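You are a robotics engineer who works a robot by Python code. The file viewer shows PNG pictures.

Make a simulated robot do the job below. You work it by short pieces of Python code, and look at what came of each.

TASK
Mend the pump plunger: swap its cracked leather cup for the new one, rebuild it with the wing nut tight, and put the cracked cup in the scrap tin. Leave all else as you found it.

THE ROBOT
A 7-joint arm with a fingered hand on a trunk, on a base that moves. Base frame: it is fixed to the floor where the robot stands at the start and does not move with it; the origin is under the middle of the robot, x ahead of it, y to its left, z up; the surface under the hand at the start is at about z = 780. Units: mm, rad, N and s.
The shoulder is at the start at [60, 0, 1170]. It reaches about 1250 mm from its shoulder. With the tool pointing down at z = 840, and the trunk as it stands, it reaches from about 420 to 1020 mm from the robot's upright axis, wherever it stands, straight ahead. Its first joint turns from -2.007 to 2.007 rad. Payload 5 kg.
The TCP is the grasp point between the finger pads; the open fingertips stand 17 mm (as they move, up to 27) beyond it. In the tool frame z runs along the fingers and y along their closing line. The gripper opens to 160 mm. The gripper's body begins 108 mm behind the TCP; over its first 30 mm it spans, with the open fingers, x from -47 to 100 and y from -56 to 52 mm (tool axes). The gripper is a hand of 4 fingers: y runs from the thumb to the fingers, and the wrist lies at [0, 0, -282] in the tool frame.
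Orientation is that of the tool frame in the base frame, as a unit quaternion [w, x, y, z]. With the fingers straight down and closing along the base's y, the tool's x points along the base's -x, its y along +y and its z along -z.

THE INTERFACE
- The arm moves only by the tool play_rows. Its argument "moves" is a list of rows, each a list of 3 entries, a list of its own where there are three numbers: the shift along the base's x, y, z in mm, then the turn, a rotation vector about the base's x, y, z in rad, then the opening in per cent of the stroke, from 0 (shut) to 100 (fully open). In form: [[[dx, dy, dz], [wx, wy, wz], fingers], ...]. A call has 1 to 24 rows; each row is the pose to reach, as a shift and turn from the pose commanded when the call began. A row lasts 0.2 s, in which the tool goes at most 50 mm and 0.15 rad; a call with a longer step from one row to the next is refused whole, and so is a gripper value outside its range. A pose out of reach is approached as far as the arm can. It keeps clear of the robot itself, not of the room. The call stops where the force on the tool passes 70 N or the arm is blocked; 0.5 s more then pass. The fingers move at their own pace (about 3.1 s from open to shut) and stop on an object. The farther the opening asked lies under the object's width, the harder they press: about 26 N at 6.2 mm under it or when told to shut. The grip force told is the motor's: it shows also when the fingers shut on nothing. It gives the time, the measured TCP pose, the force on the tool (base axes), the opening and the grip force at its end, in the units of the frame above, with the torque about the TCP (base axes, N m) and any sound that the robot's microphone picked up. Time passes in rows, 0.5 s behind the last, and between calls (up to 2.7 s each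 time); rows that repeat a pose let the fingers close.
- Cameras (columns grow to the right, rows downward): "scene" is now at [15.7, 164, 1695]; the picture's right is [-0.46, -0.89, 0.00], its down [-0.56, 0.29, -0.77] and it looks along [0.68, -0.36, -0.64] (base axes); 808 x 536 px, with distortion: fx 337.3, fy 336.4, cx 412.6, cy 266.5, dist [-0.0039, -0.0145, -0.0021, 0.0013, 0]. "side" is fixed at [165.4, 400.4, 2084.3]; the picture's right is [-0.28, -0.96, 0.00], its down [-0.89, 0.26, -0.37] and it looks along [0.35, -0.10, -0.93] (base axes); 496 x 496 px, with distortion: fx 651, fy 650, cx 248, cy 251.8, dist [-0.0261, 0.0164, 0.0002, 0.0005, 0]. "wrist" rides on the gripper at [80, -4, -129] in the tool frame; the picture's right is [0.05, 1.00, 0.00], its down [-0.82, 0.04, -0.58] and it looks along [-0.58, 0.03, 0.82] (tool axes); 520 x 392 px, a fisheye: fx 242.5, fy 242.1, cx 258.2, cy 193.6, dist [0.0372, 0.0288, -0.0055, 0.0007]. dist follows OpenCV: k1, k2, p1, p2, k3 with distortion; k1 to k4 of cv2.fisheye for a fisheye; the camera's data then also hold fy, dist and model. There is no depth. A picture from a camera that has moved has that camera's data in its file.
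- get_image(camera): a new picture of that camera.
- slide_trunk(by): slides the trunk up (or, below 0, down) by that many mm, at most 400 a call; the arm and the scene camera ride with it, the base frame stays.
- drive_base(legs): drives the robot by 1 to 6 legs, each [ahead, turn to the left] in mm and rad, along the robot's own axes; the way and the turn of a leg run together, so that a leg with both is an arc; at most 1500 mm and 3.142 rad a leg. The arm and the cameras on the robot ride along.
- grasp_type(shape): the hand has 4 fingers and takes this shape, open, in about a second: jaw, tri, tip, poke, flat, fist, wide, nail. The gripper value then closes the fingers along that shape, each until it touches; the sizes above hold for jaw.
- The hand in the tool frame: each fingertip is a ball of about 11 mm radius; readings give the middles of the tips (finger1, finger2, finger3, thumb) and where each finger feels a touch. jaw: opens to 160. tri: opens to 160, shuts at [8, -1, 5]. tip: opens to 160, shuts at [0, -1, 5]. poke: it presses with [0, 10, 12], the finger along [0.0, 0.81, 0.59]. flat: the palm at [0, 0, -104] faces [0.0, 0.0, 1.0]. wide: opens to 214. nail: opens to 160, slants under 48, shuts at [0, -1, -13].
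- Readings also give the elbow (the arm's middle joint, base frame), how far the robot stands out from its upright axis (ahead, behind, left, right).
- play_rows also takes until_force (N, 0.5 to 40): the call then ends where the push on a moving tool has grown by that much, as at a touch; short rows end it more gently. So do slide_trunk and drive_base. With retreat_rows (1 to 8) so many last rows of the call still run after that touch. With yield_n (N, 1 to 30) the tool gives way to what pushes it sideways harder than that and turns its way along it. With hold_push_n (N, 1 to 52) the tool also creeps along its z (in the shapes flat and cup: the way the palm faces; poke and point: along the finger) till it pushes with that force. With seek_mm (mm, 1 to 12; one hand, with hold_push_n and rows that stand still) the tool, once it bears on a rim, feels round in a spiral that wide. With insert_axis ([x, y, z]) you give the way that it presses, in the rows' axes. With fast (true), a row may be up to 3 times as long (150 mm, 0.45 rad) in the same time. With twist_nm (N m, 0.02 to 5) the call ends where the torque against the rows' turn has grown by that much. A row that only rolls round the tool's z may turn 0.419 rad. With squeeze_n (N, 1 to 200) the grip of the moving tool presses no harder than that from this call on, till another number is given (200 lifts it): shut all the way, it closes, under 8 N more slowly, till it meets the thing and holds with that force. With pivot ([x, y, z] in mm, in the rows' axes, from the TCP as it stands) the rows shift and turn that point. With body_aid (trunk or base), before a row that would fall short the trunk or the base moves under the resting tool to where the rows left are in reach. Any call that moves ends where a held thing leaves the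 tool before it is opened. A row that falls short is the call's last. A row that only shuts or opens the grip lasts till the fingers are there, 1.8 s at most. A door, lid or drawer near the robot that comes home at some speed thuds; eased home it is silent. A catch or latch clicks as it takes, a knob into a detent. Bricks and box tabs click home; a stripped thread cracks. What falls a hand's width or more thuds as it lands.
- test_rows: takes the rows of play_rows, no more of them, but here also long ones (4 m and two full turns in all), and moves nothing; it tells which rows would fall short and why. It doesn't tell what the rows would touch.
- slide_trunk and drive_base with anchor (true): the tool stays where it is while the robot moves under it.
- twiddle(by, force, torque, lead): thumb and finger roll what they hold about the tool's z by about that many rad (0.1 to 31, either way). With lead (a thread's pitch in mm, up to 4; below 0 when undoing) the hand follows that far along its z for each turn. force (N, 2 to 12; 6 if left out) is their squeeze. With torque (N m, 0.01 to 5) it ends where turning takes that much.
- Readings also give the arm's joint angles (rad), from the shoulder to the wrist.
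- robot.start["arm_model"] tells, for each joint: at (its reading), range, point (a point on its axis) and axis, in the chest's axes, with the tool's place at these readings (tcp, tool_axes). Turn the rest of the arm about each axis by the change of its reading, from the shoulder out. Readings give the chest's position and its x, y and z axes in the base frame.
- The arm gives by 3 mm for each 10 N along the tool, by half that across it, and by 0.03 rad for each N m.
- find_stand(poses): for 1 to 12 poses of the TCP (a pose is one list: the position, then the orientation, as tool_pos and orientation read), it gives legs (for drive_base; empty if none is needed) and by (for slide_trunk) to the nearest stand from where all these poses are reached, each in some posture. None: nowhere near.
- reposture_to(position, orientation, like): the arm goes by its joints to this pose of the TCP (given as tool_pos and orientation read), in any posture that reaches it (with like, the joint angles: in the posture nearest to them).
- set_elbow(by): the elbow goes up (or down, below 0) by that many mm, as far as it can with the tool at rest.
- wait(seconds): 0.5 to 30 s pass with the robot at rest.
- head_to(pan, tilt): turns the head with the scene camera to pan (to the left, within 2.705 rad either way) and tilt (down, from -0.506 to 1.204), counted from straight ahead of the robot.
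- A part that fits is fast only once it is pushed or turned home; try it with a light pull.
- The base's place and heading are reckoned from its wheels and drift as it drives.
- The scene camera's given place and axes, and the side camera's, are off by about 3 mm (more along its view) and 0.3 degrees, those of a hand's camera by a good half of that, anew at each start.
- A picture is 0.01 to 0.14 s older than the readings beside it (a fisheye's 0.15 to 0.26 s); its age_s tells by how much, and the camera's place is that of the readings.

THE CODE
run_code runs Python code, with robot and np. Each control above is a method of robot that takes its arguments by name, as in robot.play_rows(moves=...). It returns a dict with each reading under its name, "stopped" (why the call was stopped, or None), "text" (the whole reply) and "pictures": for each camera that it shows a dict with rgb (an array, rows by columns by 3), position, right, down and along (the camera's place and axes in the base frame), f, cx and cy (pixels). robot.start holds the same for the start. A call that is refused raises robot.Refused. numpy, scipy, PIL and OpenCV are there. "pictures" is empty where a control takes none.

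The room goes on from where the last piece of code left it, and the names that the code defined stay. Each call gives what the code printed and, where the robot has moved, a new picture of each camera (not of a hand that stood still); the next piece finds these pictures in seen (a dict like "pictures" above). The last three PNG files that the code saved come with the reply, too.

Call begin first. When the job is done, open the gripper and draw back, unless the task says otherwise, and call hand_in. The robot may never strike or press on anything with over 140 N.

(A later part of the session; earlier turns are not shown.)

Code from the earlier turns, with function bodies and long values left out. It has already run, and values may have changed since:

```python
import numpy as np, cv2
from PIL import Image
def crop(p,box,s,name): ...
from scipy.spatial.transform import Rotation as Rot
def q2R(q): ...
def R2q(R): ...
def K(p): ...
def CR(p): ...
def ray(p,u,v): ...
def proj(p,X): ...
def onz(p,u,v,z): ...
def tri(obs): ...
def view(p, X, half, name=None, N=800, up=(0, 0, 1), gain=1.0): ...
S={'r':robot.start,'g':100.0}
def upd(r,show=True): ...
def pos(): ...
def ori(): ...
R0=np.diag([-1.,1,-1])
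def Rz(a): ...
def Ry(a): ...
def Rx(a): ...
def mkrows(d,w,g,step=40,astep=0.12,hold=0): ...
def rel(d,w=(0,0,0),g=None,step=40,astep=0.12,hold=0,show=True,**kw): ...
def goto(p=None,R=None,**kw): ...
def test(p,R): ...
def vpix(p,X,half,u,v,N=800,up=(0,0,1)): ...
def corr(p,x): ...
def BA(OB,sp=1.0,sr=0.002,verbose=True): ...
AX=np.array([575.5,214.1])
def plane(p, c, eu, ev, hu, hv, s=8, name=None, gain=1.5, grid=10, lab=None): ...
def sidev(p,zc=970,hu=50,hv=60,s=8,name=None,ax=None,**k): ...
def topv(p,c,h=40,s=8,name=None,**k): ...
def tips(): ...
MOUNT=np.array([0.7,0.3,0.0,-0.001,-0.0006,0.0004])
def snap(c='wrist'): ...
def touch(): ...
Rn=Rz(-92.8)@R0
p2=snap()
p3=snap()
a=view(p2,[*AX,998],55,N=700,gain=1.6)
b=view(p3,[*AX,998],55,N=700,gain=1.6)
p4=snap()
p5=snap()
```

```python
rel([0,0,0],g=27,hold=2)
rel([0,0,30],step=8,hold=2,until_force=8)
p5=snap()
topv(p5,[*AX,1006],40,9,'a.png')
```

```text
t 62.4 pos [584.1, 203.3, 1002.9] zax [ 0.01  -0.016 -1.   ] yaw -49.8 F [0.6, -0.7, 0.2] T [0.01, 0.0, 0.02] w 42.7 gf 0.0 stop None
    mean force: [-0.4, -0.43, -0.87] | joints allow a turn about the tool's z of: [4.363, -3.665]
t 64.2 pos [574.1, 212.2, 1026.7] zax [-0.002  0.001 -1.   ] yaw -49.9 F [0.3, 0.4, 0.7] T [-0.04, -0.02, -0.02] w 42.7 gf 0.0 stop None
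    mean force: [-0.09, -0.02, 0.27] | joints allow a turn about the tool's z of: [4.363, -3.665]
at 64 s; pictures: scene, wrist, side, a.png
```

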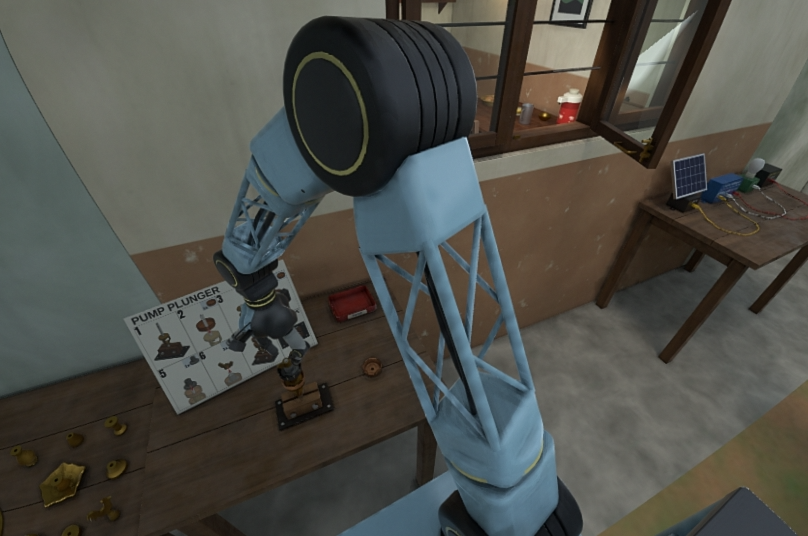

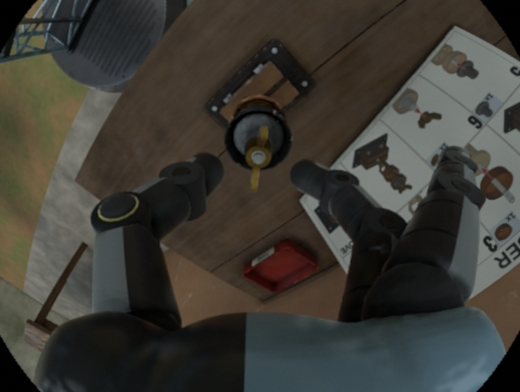

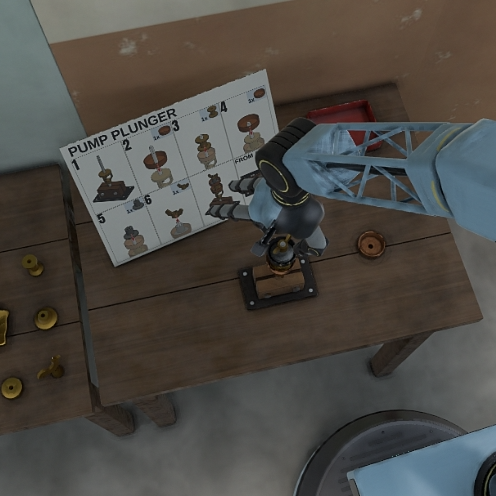

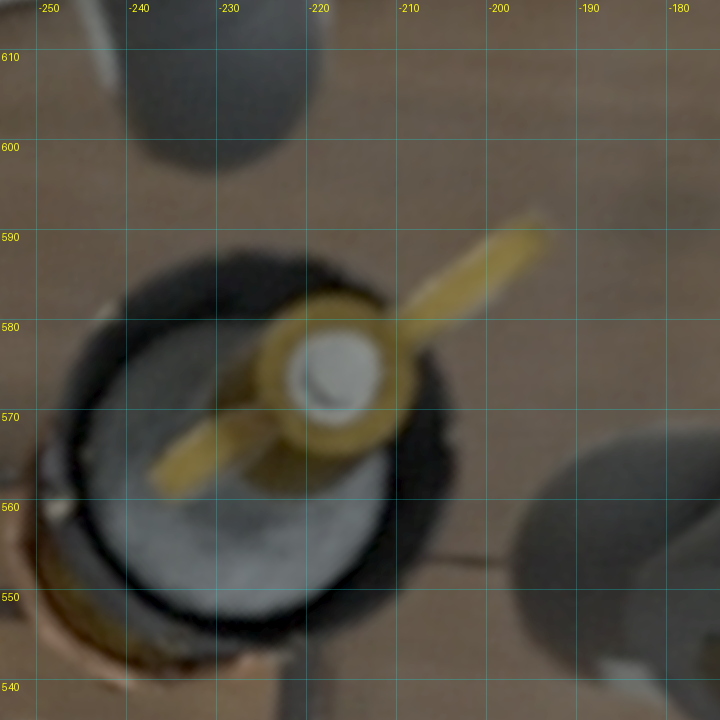

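```python
def yaw():
    R=ori(); return np.degrees(np.arctan2(-R[0,1],R[1,1]))
wing=33.5
goto([*AX,1030],Rz(wing-90)@R0,hold=2); print(S['r']['tool_pos'])
goto([*AX,998],Rz(wing-90)@R0,step=8,hold=2,until_force=5)
rel([0,0,0],g=0,hold=3,squeeze_n=6)
for i in range(6):
    r=rel([0,0,0],[0,0,0.15],astep=0.05,hold=2,twist_nm=0.3)
    if r['stopped'] or np.linalg.norm(r['force'])>5: break
p5=snap()
topv(p5,[*AX,1003],40,9,'a.png')
```

```text
t 64.9 pos [576.7, 216.1, 1030.2] zax [-0.004  0.002 -1.   ] yaw -56.2 F [0.4, 0.3, -1.5] T [0.01, -0.02, -0.04] w 42.7 gf 0.0 stop None
    mean force: [0.17, -0.19, 0.06] | joints allow a turn about the tool's z of: [4.189, -3.84]
[576.7, 216.1, 1030.2]
t 66.8 pos [575.4, 215.1, 997.0] zax [ 0.004 -0.005 -1.   ] yaw -56.7 F [-0.1, -0.3, 0.4] T [0.03, 0.01, 0.03] w 42.7 gf 0.1 stop None
    mean force: [0.23, 0.18, -0.32] | joints allow a turn about the tool's z of: [4.189, -3.84]
t 69.2 pos [575.5, 215.1, 997.0] zax [ 0.005 -0.003 -1.   ] yaw -56.7 F [0.5, 0.5, -1.3] T [-0.02, 0.02, -0.02] w 14.5 gf 6.1 stop None
    mean force: [0.12, -0.08, 0.07] | touch: [-, [1.4, 9.0, 7.9], -, [0.9, -10.0, 5.0]] | joints allow a turn about the tool's z of: [4.189, -3.84]
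t 70.3 pos [575.4, 215.3, 997.2] zax [ 0.006 -0.005 -1.   ] yaw -48.2 F [-1.0, 0.3, -0.2] T [0.03, -0.01, -0.05] w 14.3 gf 5.8 stop None
    mean force: [-0.59, -0.21, -0.18] | touch: [-, [0.4, 9.3, 7.9], -, [1.0, -11.4, 6.1]] | joints allow a turn about the tool's z of: [4.363, -3.665]
t 71.4 pos [576.6, 215.1, 998.8] zax [ 0.007 -0.005 -1.   ] yaw -39.7 F [0.3, 0.2, 1.2] T [-0.02, -0.01, -0.05] w 14.0 gf 6.9 stop None
    mean force: [-0.11, -0.35, -0.37] | touch: [-, [0.5, 9.7, 8.9], -, [0.5, -10.3, 4.8]] | joints allow a turn about the tool's z of: [4.538, -3.491]
t 72.5 pos [576.6, 213.2, 999.2] zax [ 0.002  0.001 -1.   ] yaw -31.0 F [1.0, 0.4, 3.4] T [-0.02, 0.02, -0.04] w 13.7 gf 5.5 stop None
    mean force: [-0.1, 0.06, 3.2] | touch: [-, [1.6, 9.2, 6.6], -, [1.0, -11.3, 4.9]] | joints allow a turn about the tool's z of: [4.538, -3.316]
t 73.6 pos [577.0, 213.3, 998.9] zax [ 0.005 -0.005 -1.   ] yaw -22.4 F [2.9, 1.1, 3.6] T [0.02, -0.03, -0.03] w 13.7 gf 6.1 stop None
    mean force: [2.25, 0.83, 2.9] | touch: [-, [1.2, 9.3, 6.1], -, [1.4, -10.6, 3.9]] | joints allow a turn about the tool's z of: [4.712, -3.142]
t 74.7 pos [576.5, 213.9, 998.6] zax [ 0.008 -0.001 -1.   ] yaw -13.8 F [-0.9, 0.9, 3.2] T [0.03, -0.03, -0.03] w 13.6 gf 5.9 stop None
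    mean force: [0.31, 1.04, 2.19] | touch: [-, [-0.1, 8.5, 6.7], -, [-0.1, -10.2, 4.2]] | joints allow a turn about the tool's z of: [4.887, -2.967]
t 75.8 pos [576.7, 213.6, 998.2] zax [ 0.004 -0.004 -1.   ] yaw -5.3 F [1.0, 2.9, 3.4] T [0.01, 0.02, 0.02] w 13.0 gf 6.0 stop None
    mean force: [2.13, 2.43, 2.68] | touch: [-, [1.5, 10.7, 7.5], -, [0.5, -10.5, 3.9]] | joints allow a turn about the tool's z of: [5.061, -2.967]
at 76 s; pictures: scene, wrist, side, a.png
```

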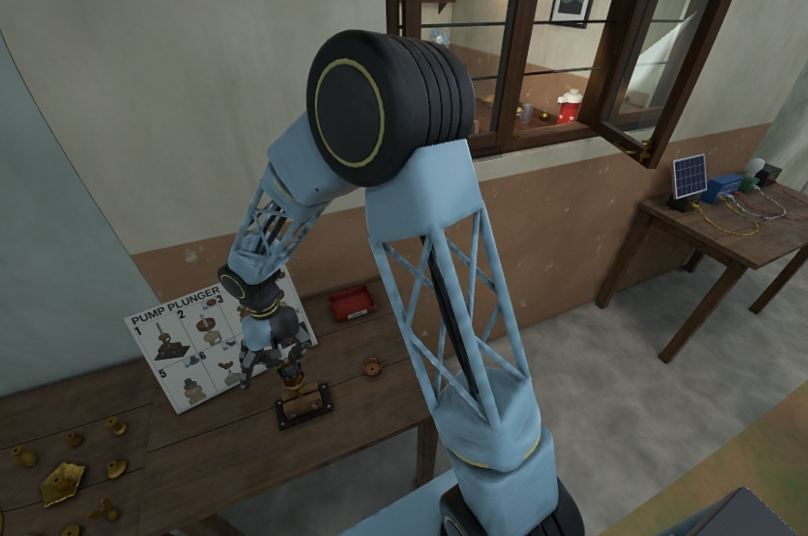

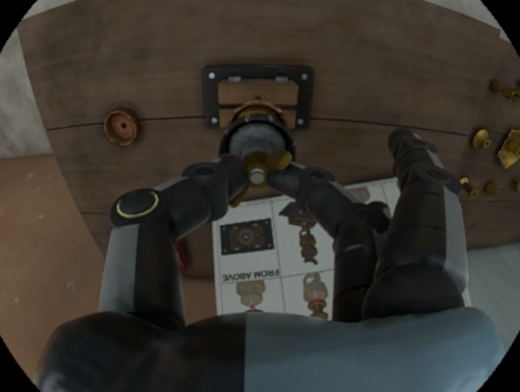

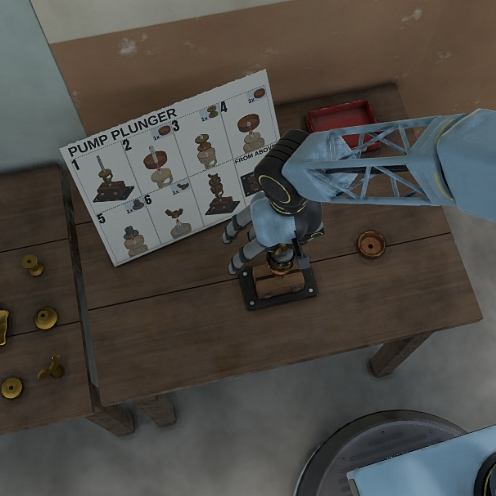

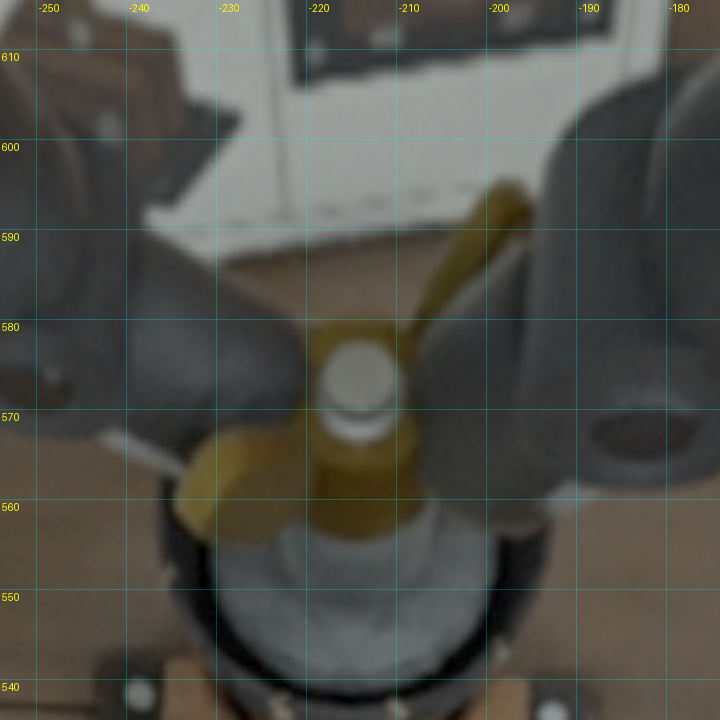

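```python
rel([0,0,0],g=14,hold=2,squeeze_n=12)
for i in range(6):
    r=rel([0,0,0],[0,0,0.25],astep=0.085,hold=2,twist_nm=0.5)
    if r['stopped'] or np.linalg.norm(r['force'])>8: break
p5=snap()
topv(p5,[*AX,1003],40,9,'a.png')
```

```text
t 78.2 pos [575.7, 213.2, 1000.9] zax [ 0.004 -0.006 -1.   ] yaw -5.3 F [0.0, 1.0, -0.4] T [0.04, -0.04, 0.01] w 23.8 gf 0.1 stop None
    mean force: [0.35, 0.15, -0.47] | joints allow a turn about the tool's z of: [5.061, -2.967]
t 79.5 pos [576.2, 214.7, 998.9] zax [ 0.006  0.    -1.   ] yaw 9.2 F [-1.1, -1.3, 0.4] T [-0.01, -0.01, -0.05] w 22.4 gf 0.1 stop None
    mean force: [-1.35, -1.06, 0.03] | touch: [-, -, -, [-8.6, -18.4, 4.5]] | joints allow a turn about the tool's z of: [5.236, -2.618]
t 80.9 pos [576.4, 215.0, 998.5] zax [ 0.007 -0.003 -1.   ] yaw 23.8 F [2.0, 0.4, 1.0] T [-0.01, 0.01, -0.03] w 20.8 gf 0.0 stop None
    mean force: [1.59, 1.06, 1.13] | touch: [-, [7.5, 17.4, 7.4], -, [-12.3, -21.6, -3.1]] | joints allow a turn about the tool's z of: [5.585, -2.443]
t 82.0 pos [574.4, 213.3, 998.7] zax [ 0.005  0.004 -1.   ] yaw 37.9 F [0.9, 3.2, -0.2] T [0.03, -0.01, -0.04] w 21.4 gf 0.2 stop None
    mean force: [1.57, 2.05, 0.67] | touch: [-, [7.8, 18.4, 6.2], -, [-10.1, -21.3, -2.2]] | joints allow a turn about the tool's z of: [5.76, -2.094]
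t 83.1 pos [573.9, 213.8, 999.1] zax [ 0.005  0.007 -1.   ] yaw 52.0 F [-0.2, 3.4, -1.7] T [0.0, -0.03, -0.03] w 23.8 gf 0.1 stop None
    mean force: [0.96, 2.47, -0.73] | touch: [-, [8.4, 17.2, 6.2], -, [-10.6, -22.0, -3.5]] | joints allow a turn about the tool's z of: [6.109, -1.92]
t 84.2 pos [574.8, 212.8, 998.0] zax [ 0.003  0.007 -1.   ] yaw 66.3 F [0.4, 1.6, -0.9] T [0.03, -0.05, -0.03] w 21.4 gf 0.0 stop None
    mean force: [0.04, 1.82, -0.99] | touch: [-, [7.9, 17.0, 6.2], -, -] | joints allow a turn about the tool's z of: [6.283, -1.571]
t 85.3 pos [575.0, 212.9, 997.9] zax [ 0.001  0.008 -1.   ] yaw 80.6 F [-1.3, 1.4, 1.0] T [-0.01, 0.0, -0.06] w 22.8 gf 0.0 stop None
    mean force: [-0.55, 1.7, 0.58] | touch: [-, [7.6, 15.7, 6.3], -, -] | joints allow a turn about the tool's z of: [6.283, -1.396]
at 85 s; pictures: scene, wrist, side, a.png
```

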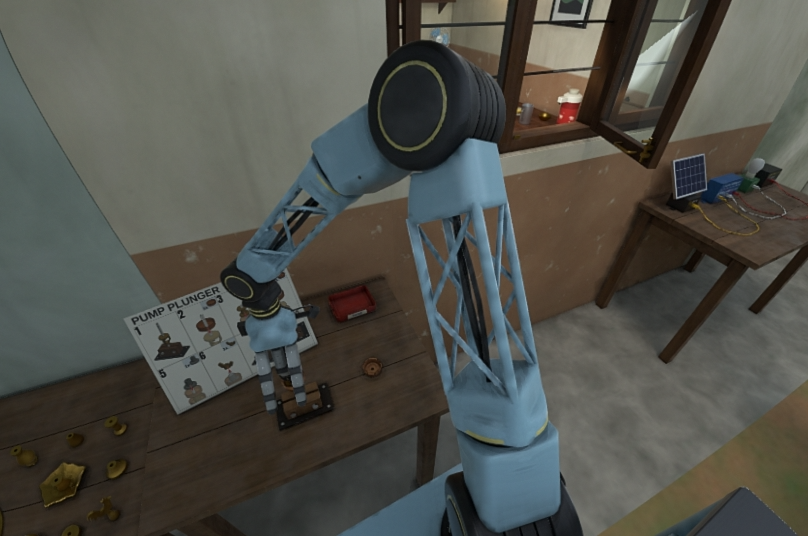

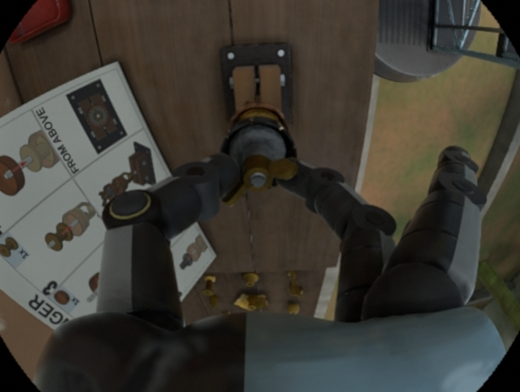

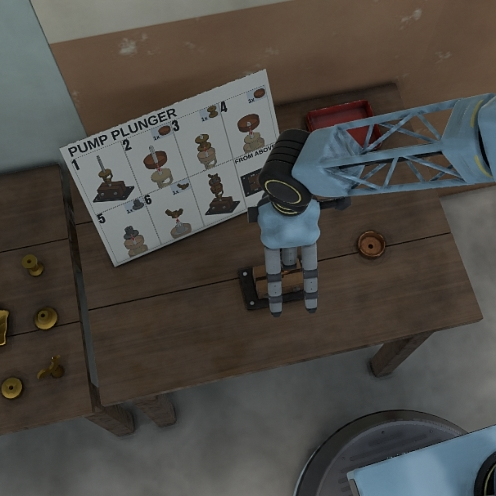

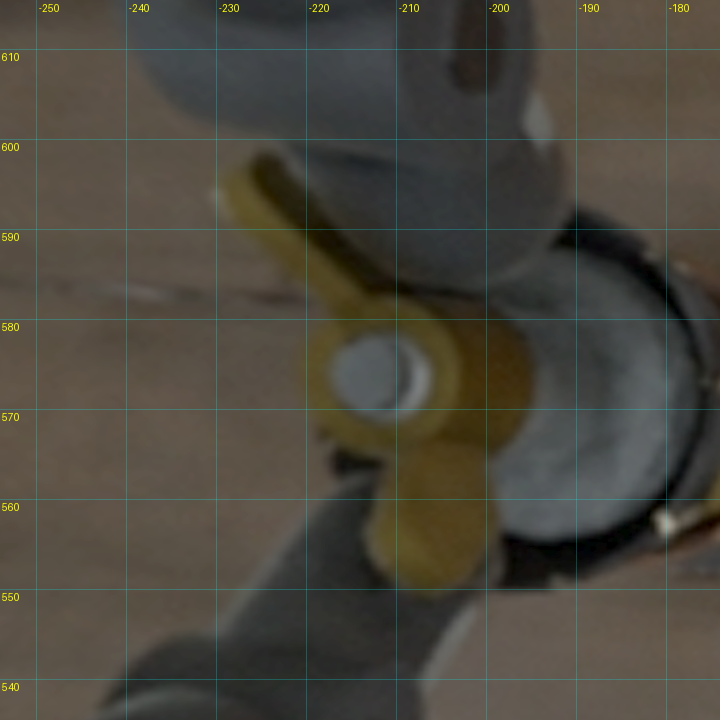

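```python
S['c']=np.array([575.4,213.9,998.3]); S['cR']=Rz(80.6)@R0
_rel=rel
def rel(d,w=(0,0,0),k=0.25,**kw):
    r=_rel(d,w,**kw)
    if r['stopped'] or kw.get('hold_push_n') or kw.get('yield_n'):
        S['c']=pos();S['cR']=ori()
    else:
        S['c']=S['c']+np.array(d,float); S['cR']=Rot.from_rotvec(np.array(w,float)).as_matrix()@S['cR']
        if np.linalg.norm(r['force'])<2.0 and kw.get('hold',0)>=1 and (np.linalg.norm(d)>3 or np.linalg.norm(w)>0.1):
            e=pos()-S['c']
            S['c']=S['c']+(k if np.linalg.norm(e)<4 else 0.7)*e
            S['cR']=Rot.from_rotvec(k*Rot.from_matrix(ori()@S['cR'].T).as_rotvec()).as_matrix()@S['cR']
    return r
def goto(p=None,R=None,**kw):
    d=np.zeros(3) if p is None else np.array(p,float)-S['c']
    w=np.zeros(3) if R is None else Rot.from_matrix(R@S['cR'].T).as_rotvec()
    return rel(d,w,**kw)
def roll(deg,dz=0,**kw):
    kw.setdefault('astep',0.14); return rel([0,0,dz],[0,0,np.radians(deg)],**kw)
S['yaw']=80.6; S['wing']=116.
def ok(r,lim=8):
    if r['stopped'] or np.linalg.norm(r['force'])>lim: raise RuntimeError('check '+str(r['stopped'])+str(r['force']))
def stroke(zt,turn=180,dz=0,sgn=1,y0=None,show=False):
    # lift out, turn back to the gap between the wings, go down, push the wings round
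    ok(roll(-sgn*25,hold=1,show=show)); S['yaw']-=sgn*25
    ok(goto([*AX,zt+36],Rz(S['yaw'])@R0,step=12,hold=1,g=20,show=show))
    if y0 is None: y0=-170 if sgn>0 else 20
    ys=S['wing']-90; ys-=180*np.round((ys-y0)/180)
    ok(roll(ys-S['yaw'],hold=1,show=show)); S['yaw']=ys
    ok(goto([*AX,zt],Rz(ys)@R0,step=8,hold=1,until_force=5,show=show))
    rel([0,0,0],g=14,hold=1,show=show)
    ok(roll(sgn*55,hold=0,twist_nm=0.3,show=show))
    r=roll(sgn*turn,dz,hold=2,twist_nm=0.3); ok(r)
    S['yaw']+=sgn*(55+turn); S['wing']+=sgn*turn
    print('wing',S['wing'],'yaw',S['yaw'],'c',S['c'].round(1))
stroke(998.5,show=True)
stroke(999.3)
p6=snap()
ok(roll(-25,hold=1)); S['yaw']-=25
goto([*AX,1035],Rz(S['yaw'])@R0,step=12,hold=2,g=27)
p7=snap()
Image.fromarray(np.hstack([sidev(p6,990,35,40,9),sidev(p7,990,35,40,9)])).save('a.png')
```

```text
t 86.6 pos [576.0, 212.5, 997.8] zax [ 0.003  0.008 -1.   ] yaw 55.7 F [-0.1, 0.0, -0.1] T [-0.01, 0.01, 0.02] w 23.3 gf 0.1 stop None
    joints allow a turn about the tool's z of: [6.109, -1.745]
t 87.7 pos [574.7, 213.5, 1034.8] zax [-0.001  0.002 -1.   ] yaw 55.8 F [-0.1, -0.5, 0.6] T [-0.05, 0.01, 0.0] w 32.1 gf 0.1 stop None
    joints allow a turn about the tool's z of: [6.109, -1.92]
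t 94.2 pos [576.4, 214.5, 1033.4] zax [-0.008  0.    -1.   ] yaw -153.9 F [0.0, 0.2, 0.2] T [-0.03, -0.04, 0.0] w 32.1 gf 0.1 stop None
    joints allow a turn about the tool's z of: [2.443, -5.411]
t 96.1 pos [574.6, 213.7, 998.9] zax [ 0.001 -0.004 -1.   ] yaw -153.8 F [0.1, 0.5, 0.3] T [0.0, 0.0, 0.02] w 32.1 gf 0.1 stop None
    joints allow a turn about the tool's z of: [2.443, -5.411]
t 97.4 pos [574.9, 213.9, 999.2] zax [ 0.001 -0.004 -1.   ] yaw -153.8 F [0.5, -0.3, -0.6] T [-0.02, 0.01, 0.04] w 22.9 gf 0.1 stop None
    mean force: [0.19, -0.04, -0.06] | joints allow a turn about the tool's z of: [2.443, -5.411]
t 99.1 pos [576.7, 215.1, 999.4] zax [-0.002 -0.004 -1.   ] yaw -98.7 F [-0.3, 2.1, 0.1] T [0.0, 0.01, -0.02] w 23.5 gf 0.1 stop None
    touch: [-, -, -, [-9.2, -18.4, 4.0]] | joints allow a turn about the tool's z of: [3.491, -4.538]
t 104.9 pos [576.1, 214.0, 997.7] zax [ 0.003 -0.    -1.   ] yaw 81.3 F [0.9, 2.6, -0.3] T [0.03, -0.03, -0.05] w 23.1 gf 0.1 stop None
    mean force: [0.24, 2.12, 0.02] | touch: [-, [7.7, 16.9, 6.1], -, [-10.7, -22.2, -5.2]] | joints allow a turn about the tool's z of: [6.283, -1.396]
wing 296.0 yaw 81.0 c [575.3 214.  998.6]
t 124.3 pos [575.5, 215.3, 1000.3] zax [ 0.  0. -1.] yaw 81.1 F [-0.2, 2.4, 0.1] T [0.0, -0.02, -0.04] w 23.4 gf 0.1 stop None
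    mean force: [-0.01, 1.95, -0.36] | touch: [-, [7.6, 17.5, 5.9], -, -] | joints allow a turn about the tool's z of: [6.283, -1.396]
wing 476.0 yaw 81.0 c [575.4 214.2 999. ]
t 125.5 pos [576.7, 213.4, 999.4] zax [-0.003  0.001 -1.   ] yaw 55.8 F [0.8, -0.1, 0.4] T [0.0, 0.02, 0.0] w 22.6 gf 0.0 stop None
    joints allow a turn about the tool's z of: [6.109, -1.745]
t 126.7 pos [575.5, 214.7, 1034.9] zax [-0.003  0.001 -1.   ] yaw 55.9 F [-1.0, -1.1, -0.5] T [0.01, 0.01, 0.03] w 43.3 gf 0.0 stop None
    mean force: [-0.06, -0.4, 0.11] | joints allow a turn about the tool's z of: [6.109, -1.745]
at 127 s; pictures: scene, wrist, side, a.png
```

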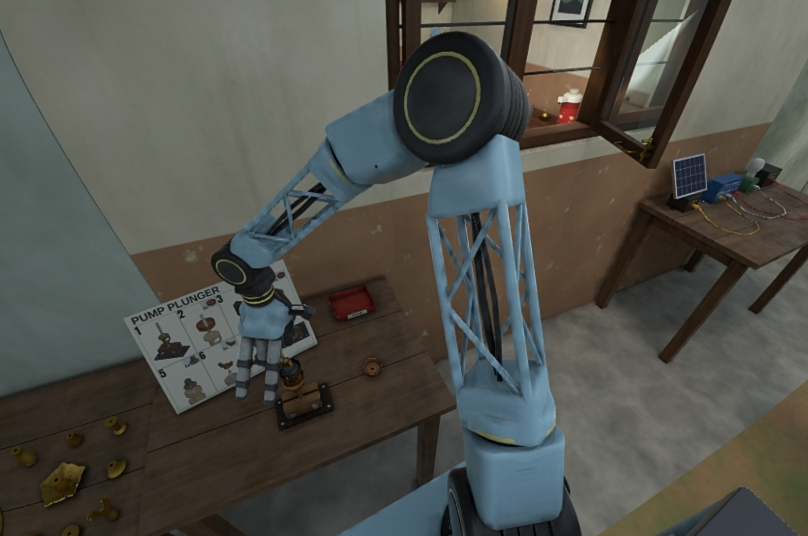

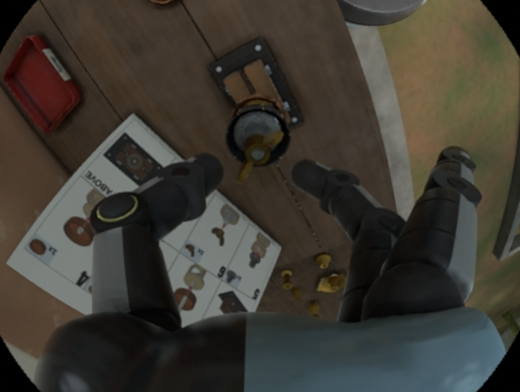

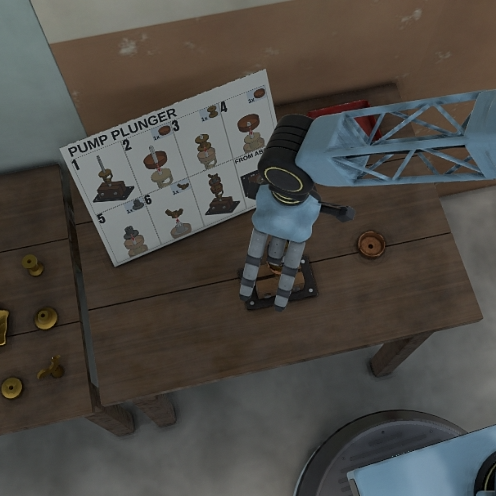

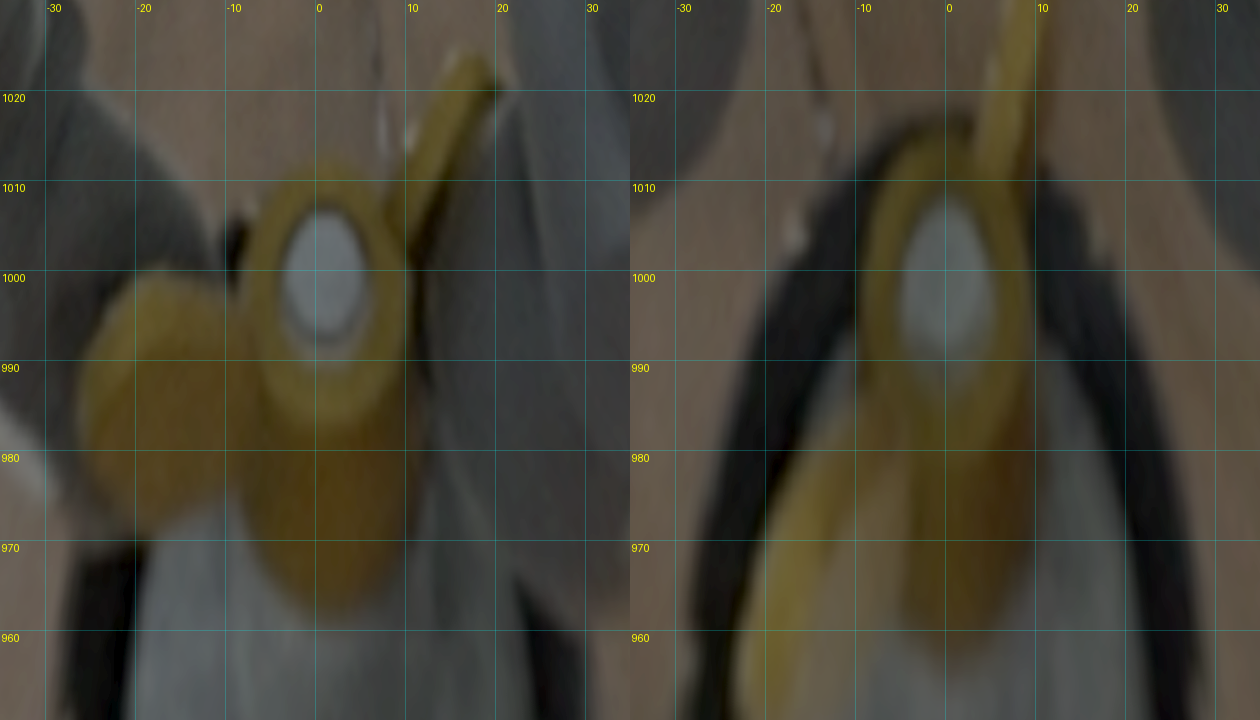

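```python
def sidelook(yw,z=1000,tilt=50,back=10):
    rel([0,0,0],g=75,hold=1,show=False)
    ok(goto([*AX,1060],step=20,hold=1,show=False))
    ok(roll(yw-S['yaw'],hold=1,show=False)); S['yaw']=yw
    Rv=Rz(yw)@Ry(-tilt)@R0; tp=np.array([*AX,z])+Rz(yw)@np.array([-back,0,0])
    ok(goto([tp[0],tp[1],1060],Rv,hold=1,show=False))
    ok(goto(tp,Rv,step=15,hold=3))
    p=snap()
    ok(goto([tp[0],tp[1],1060],Rv,step=20,hold=1,show=False))
    ok(goto([*AX,1060],Rz(yw)@R0,hold=1))
    return p
print(robot.find_stand(poses=[[*(np.array([*AX,1000])+Rz(-64)@np.array([-10,0,0])).tolist(),*R2q(Rz(-64)@Ry(-50)@R0)]])['text'][:300])
p8=sidelook(-64,z=985)
print(p8['position'])
sidev(p8,985,40,40,11,'a.png'); Image.fromarray(p8['rgb']).save('b.png')
```

```text
legs: []
by: 0.0
t 137.0 pos [572.2, 223.8, 985.6] zax [ 0.332 -0.691 -0.642] yaw -64.2 F [0.2, 0.2, 0.8] T [0.01, 0.03, -0.04] w 118.5 gf 0.0 stop None
    mean force: [0.52, 0.23, -0.53] | joints allow a turn about the tool's z of: [3.491, -4.189]
t 140.6 pos [575.2, 213.6, 1060.6] zax [ 0.004 -0.    -1.   ] yaw -63.6 F [0.2, -0.6, 0.6] T [0.07, 0.02, 0.03] w 118.5 gf 0.0 stop None
    joints allow a turn about the tool's z of: [3.142, -4.014]
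[ 502.94091  356.51119 1007.06895]
at 141 s; pictures: scene, wrist, side, a.png, b.png
```

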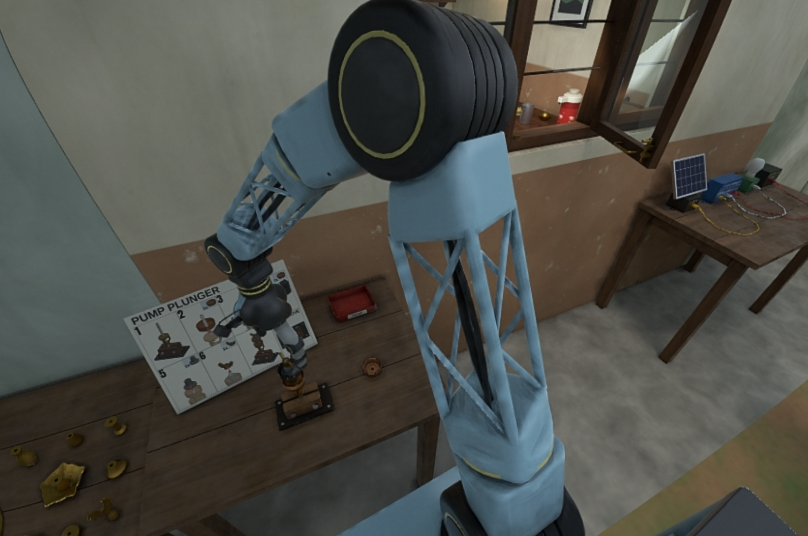

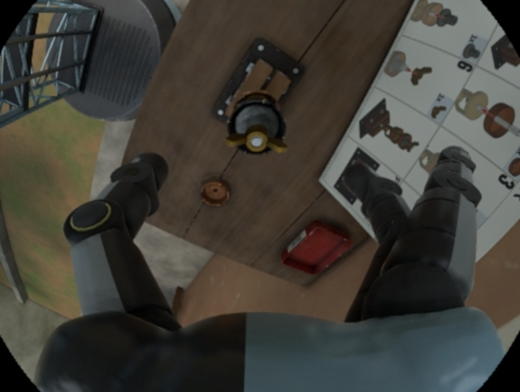

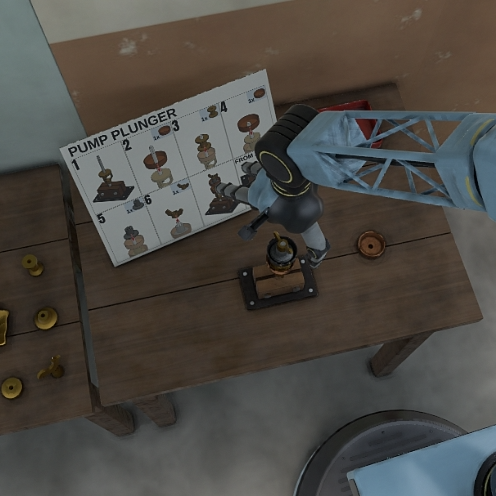

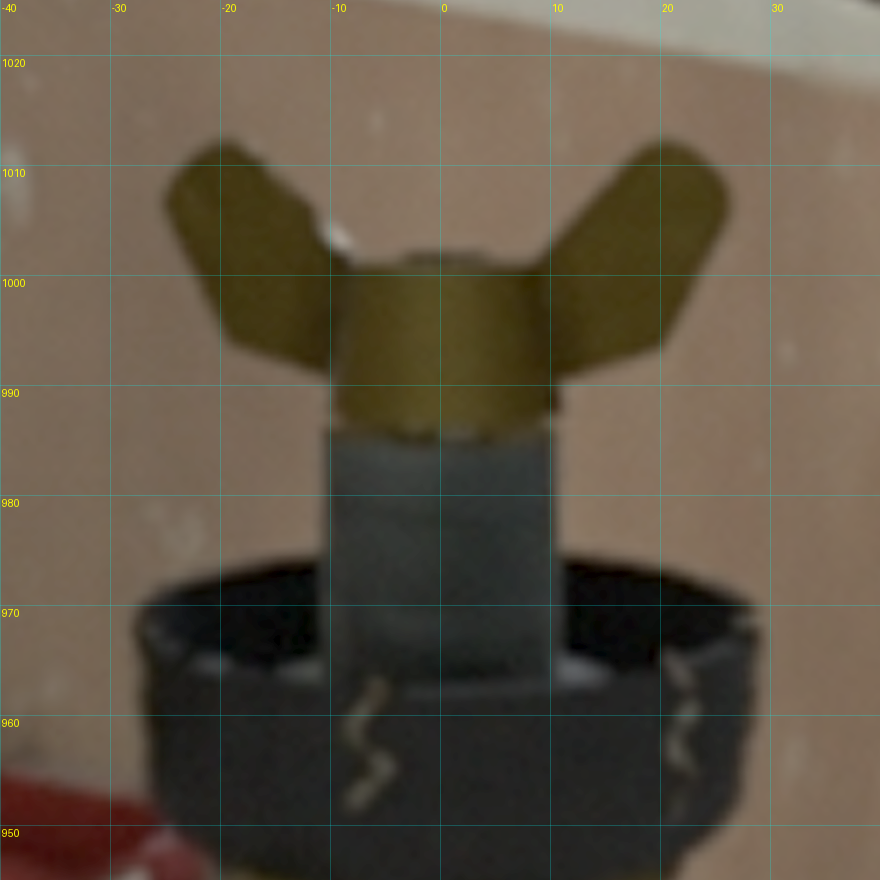

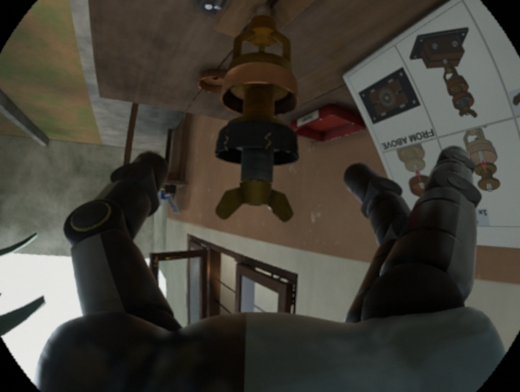

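```python
def stroke(zt,turn=180,dz=0,sgn=1,y0=None,show=False,inside=True,tw=0.3):
    if S['c'][2]<zt+25:
        ok(roll(-sgn*25,hold=1,show=show)); S['yaw']-=sgn*25
    ok(goto([*AX,zt+36],Rz(S['yaw'])@R0,step=12,hold=1,g=20,show=show))
    if y0 is None: y0=-170 if sgn>0 else 20
    ys=S['wing']-90; ys-=180*np.round((ys-y0)/180)
    ok(roll(ys-S['yaw'],hold=1,show=show)); S['yaw']=ys
    if S['r']['width']>36: rel([0,0,0],g=20,hold=1,show=False)
    ok(goto([*AX,zt],Rz(ys)@R0,step=8,hold=1,until_force=5,show=show))
    rel([0,0,0],g=14,hold=1,show=show)
    ok(roll(sgn*55,hold=0,twist_nm=tw,show=show)); S['yaw']+=sgn*55
    r=roll(sgn*turn,dz,hold=4,twist_nm=tw,show=False); 
    print('wing',S['wing']+sgn*turn,'z',r['tool_pos'][2],'meanF',r.get('mean force'),'T',r['ft_torque'],r.get('touch'),[l for l in r['text'].split('\n') if 'sound' in l or 'hear' in l]); ok(r)
    S['yaw']+=sgn*turn; S['wing']+=sgn*turn
def zt(): return 998.5+(S['wing']+2.8)/360*1.3
def out():
    ok(roll(-25,hold=1,show=False)); S['yaw']-=25
    goto([*AX,1055],Rz(S['yaw'])@R0,step=12,hold=1,g=22,show=False)
for i in range(4): stroke(zt(),dz=0.6)
out()
p9=sidelook(-64,z=985)
sidev(p9,990,40,40,11,'a.png')
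```

```text
wing 656.0 z 999.4 meanF [0.29, -1.85, 0.57] T [0.0, 0.0, -0.04] [None, None, None, [-8.9, -16.9, 4.2]] []
wing 836.0 z 1001.8 meanF [0.59, -1.04, -0.27] T [-0.01, -0.01, -0.03] [None, None, None, [-8.9, -16.3, 4.2]] []
wing 1016.0 z 1002.0 meanF [0.38, 2.65, 0.1] T [0.0, 0.01, 0.01] [None, [7.8, 17.6, 6.2], None, [-10.6, -21.6, -3.8]] []
wing 1196.0 z 1002.6 meanF [-0.06, -0.38, -0.03] T [0.0, 0.0, -0.05] [None, [8.2, 17.0, 6.5], None, [-10.3, -16.5, 4.1]] []
t 230.9 pos [570.2, 222.2, 986.8] zax [ 0.332 -0.687 -0.646] yaw -64.1 F [-0.2, 0.0, 0.2] T [0.0, 0.01, -0.03] w 119.1 gf 0.0 stop None
    mean force: [-0.14, 0.16, 0.12] | joints allow a turn about the tool's z of: [1.92, -4.189]
t 234.7 pos [574.2, 214.0, 1059.7] zax [ 0.001 -0.003 -1.   ] yaw -63.9 F [-0.7, -0.3, 0.1] T [0.04, 0.01, 0.01] w 119.1 gf 0.1 stop None
    joints allow a turn about the tool's z of: [3.142, -4.014]
at 235 s; pictures: scene, wrist, side, a.png
```

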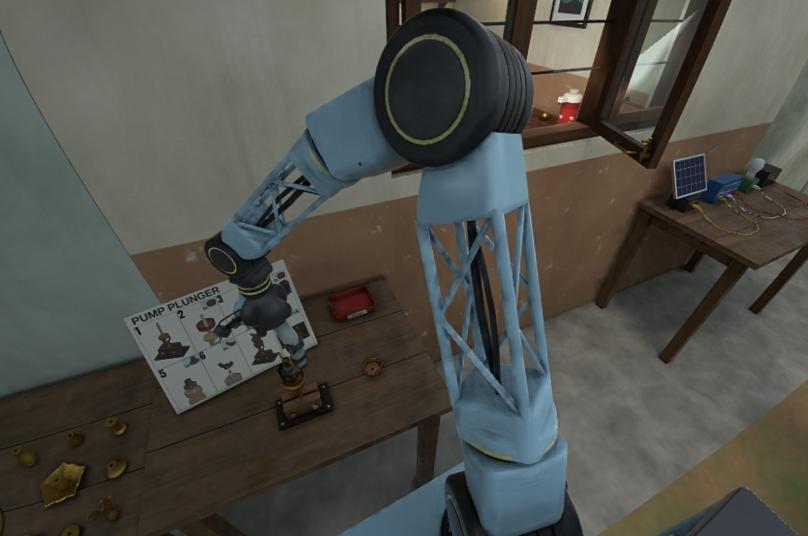

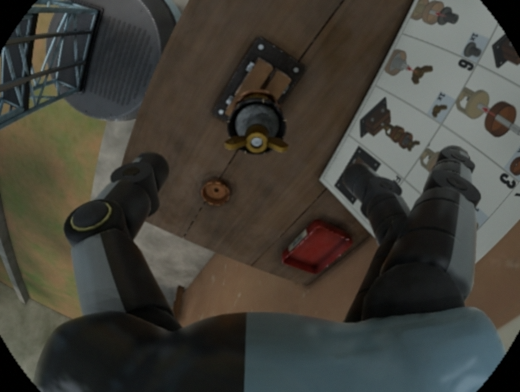

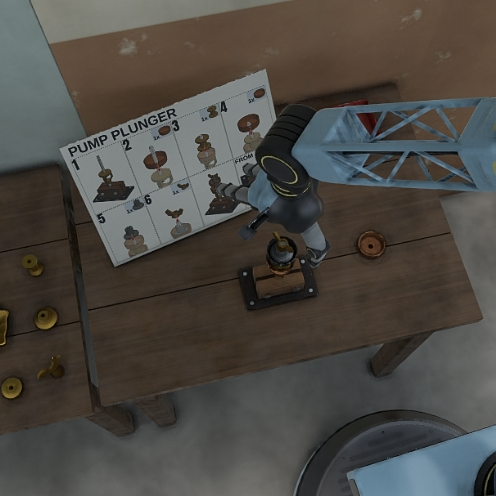

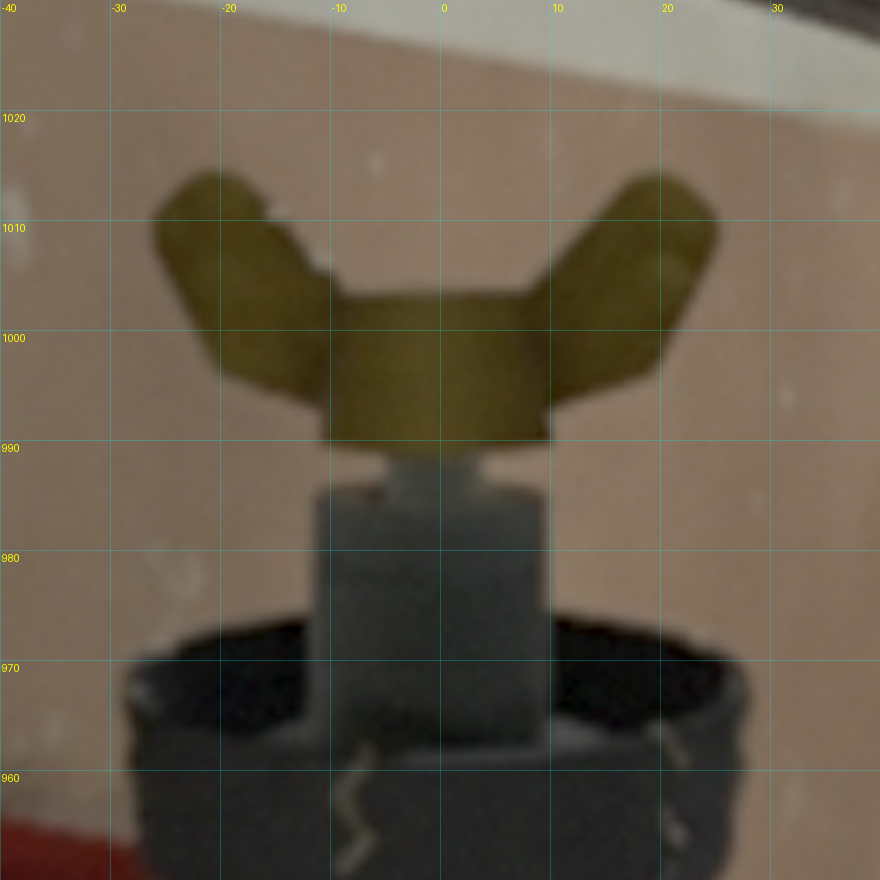

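```python
def zt(): return 998.0+(S['wing']+2.8)/360*1.5
def pulltest():
    ok(roll(S['wing']-90-S['yaw']-180*np.round((S['wing']-90-S['yaw'])/180),hold=1,show=False)); S['yaw']=S['wing']-90-180*np.round((S['wing']-90-S['yaw'])/180)
    r=rel([0,0,0],g=0,hold=3,squeeze_n=8,show=False); f0=r.get('mean force'); t0=r.get('touch')
    r=rel([0,0,2.5],step=1,hold=4,show=False); f1=r.get('mean force')
    print('pull: F0',f0,'F1',f1,'w',r['width'],t0,r.get('touch'))
    free=f1[2]>-1.2
    if not free:
        rel([0,0,-2.5],step=1,hold=1,show=False); rel([0,0,0],g=20,hold=1,show=False)
        ok(goto([*AX,zt()+36],step=12,hold=1,show=False))
    return free
for k in range(3):
    for i in range(2): stroke(zt(),dz=0.75)
    if pulltest(): print('FREE?'); break
p9=snap(); sidev(p9,995,40,45,9,'a.png')
```

```text
wing 1376.0 z 1003.7 meanF [0.3, 2.61, -0.21] T [0.01, -0.06, -0.02] [None, [7.7, 17.9, 5.4], None, [-11.0, -21.1, -4.4]] []
wing 1556.0 z 1005.4 meanF [-0.05, -0.14, 0.1] T [-0.04, 0.04, -0.01] None []
pull: F0 [0.04, 0.05, 0.12] F1 [-0.06, -0.22, -0.38] w 15.7 [None, [1.1, 9.3, 6.8], None, [-1.3, -10.5, 4.9]] [None, [0.3, 9.8, 7.0], None, [-1.2, -9.7, 6.0]]
FREE?
at 276 s; pictures: scene, wrist, side, a.png
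```

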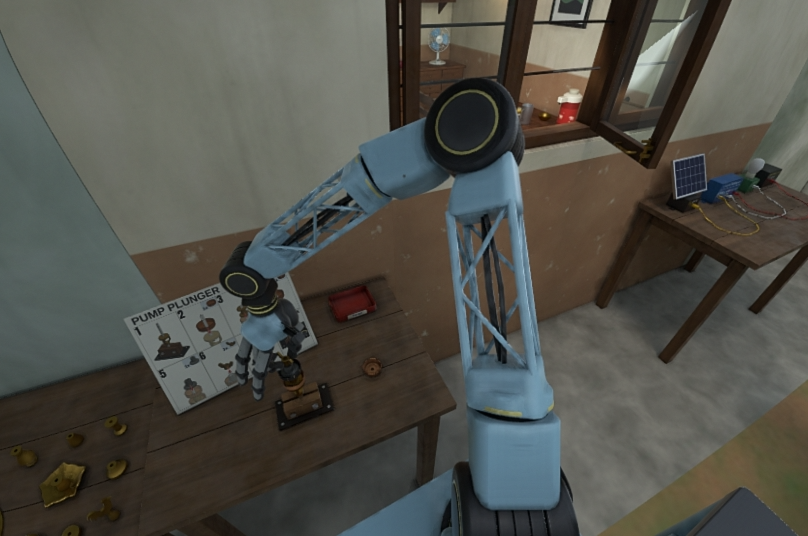

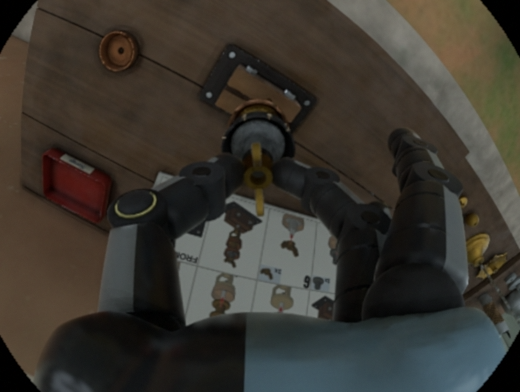

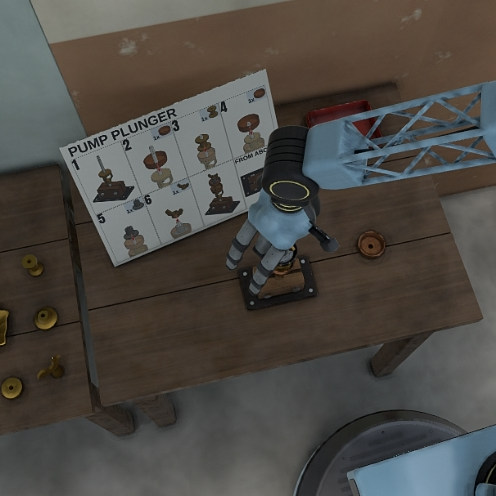

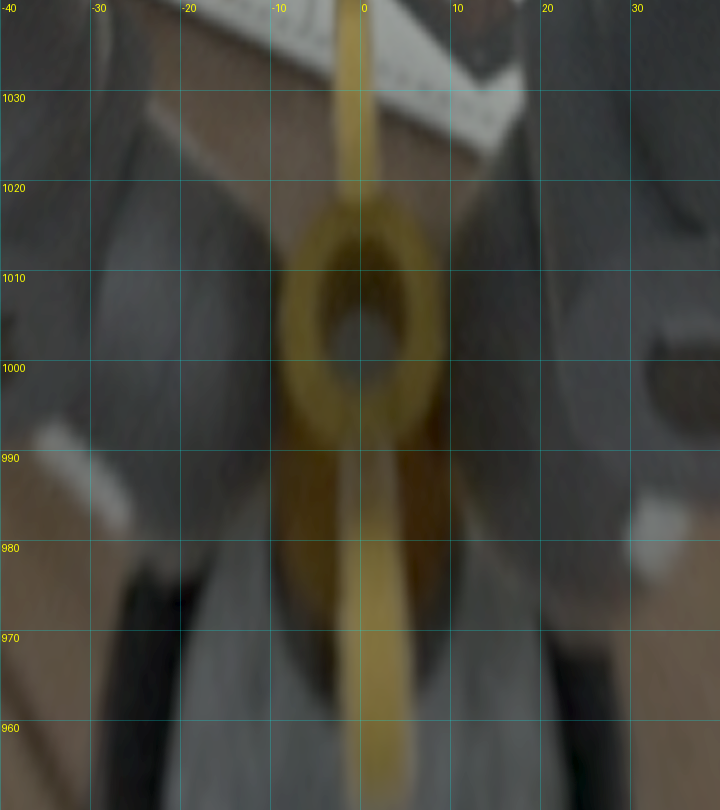

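```python
print(S['c'],S['yaw'],S['r']['joint angles'],S['r']['elbow'])
pn0=snap(); NUTGRIP=S['c'].copy()
r=rel([0,0,6],step=1.5,hold=3,until_force=3); ok(r,3)
r=rel([0,0,24],step=3,hold=3,until_force=3); ok(r,3)
pn1=snap()
Image.fromarray(np.hstack([view(pn0,pn0['tcp'],45,N=650,gain=1.6),view(pn1,pn1['tcp'],45,N=650,gain=1.6)])).save('a.png')
```

```text
[ 575.453125    213.975      1007.11742187] 26.0 [0.487, 0.716, 1.147, 2.058, -0.836, 0.935, -0.899] [378.7, -124.6, 1535.1]
t 277.5 pos [576.3, 213.3, 1013.1] zax [ 0.002  0.    -1.   ] yaw 26.1 F [0.2, -0.2, -0.3] T [0.02, -0.02, 0.06] w 15.6 gf 8.3 stop None
    mean force: [-0.49, -0.01, -0.98] | touch: [-, [0.9, 10.0, 7.1], -, [-0.9, -9.8, 5.7]] | joints allow a turn about the tool's z of: [5.585, -2.443]
t 279.9 pos [576.2, 213.9, 1037.9] zax [ 0.002  0.    -1.   ] yaw 26.1 F [0.2, -0.1, -0.1] T [0.02, 0.0, 0.02] w 15.6 gf 8.7 stop None
    mean force: [-0.04, -0.32, -0.48] | touch: [-, [1.1, 9.7, 6.7], -, [-1.3, -9.7, 6.1]] | joints allow a turn about the tool's z of: [5.585, -2.443]
at 280 s; pictures: scene, wrist, side, a.png
```

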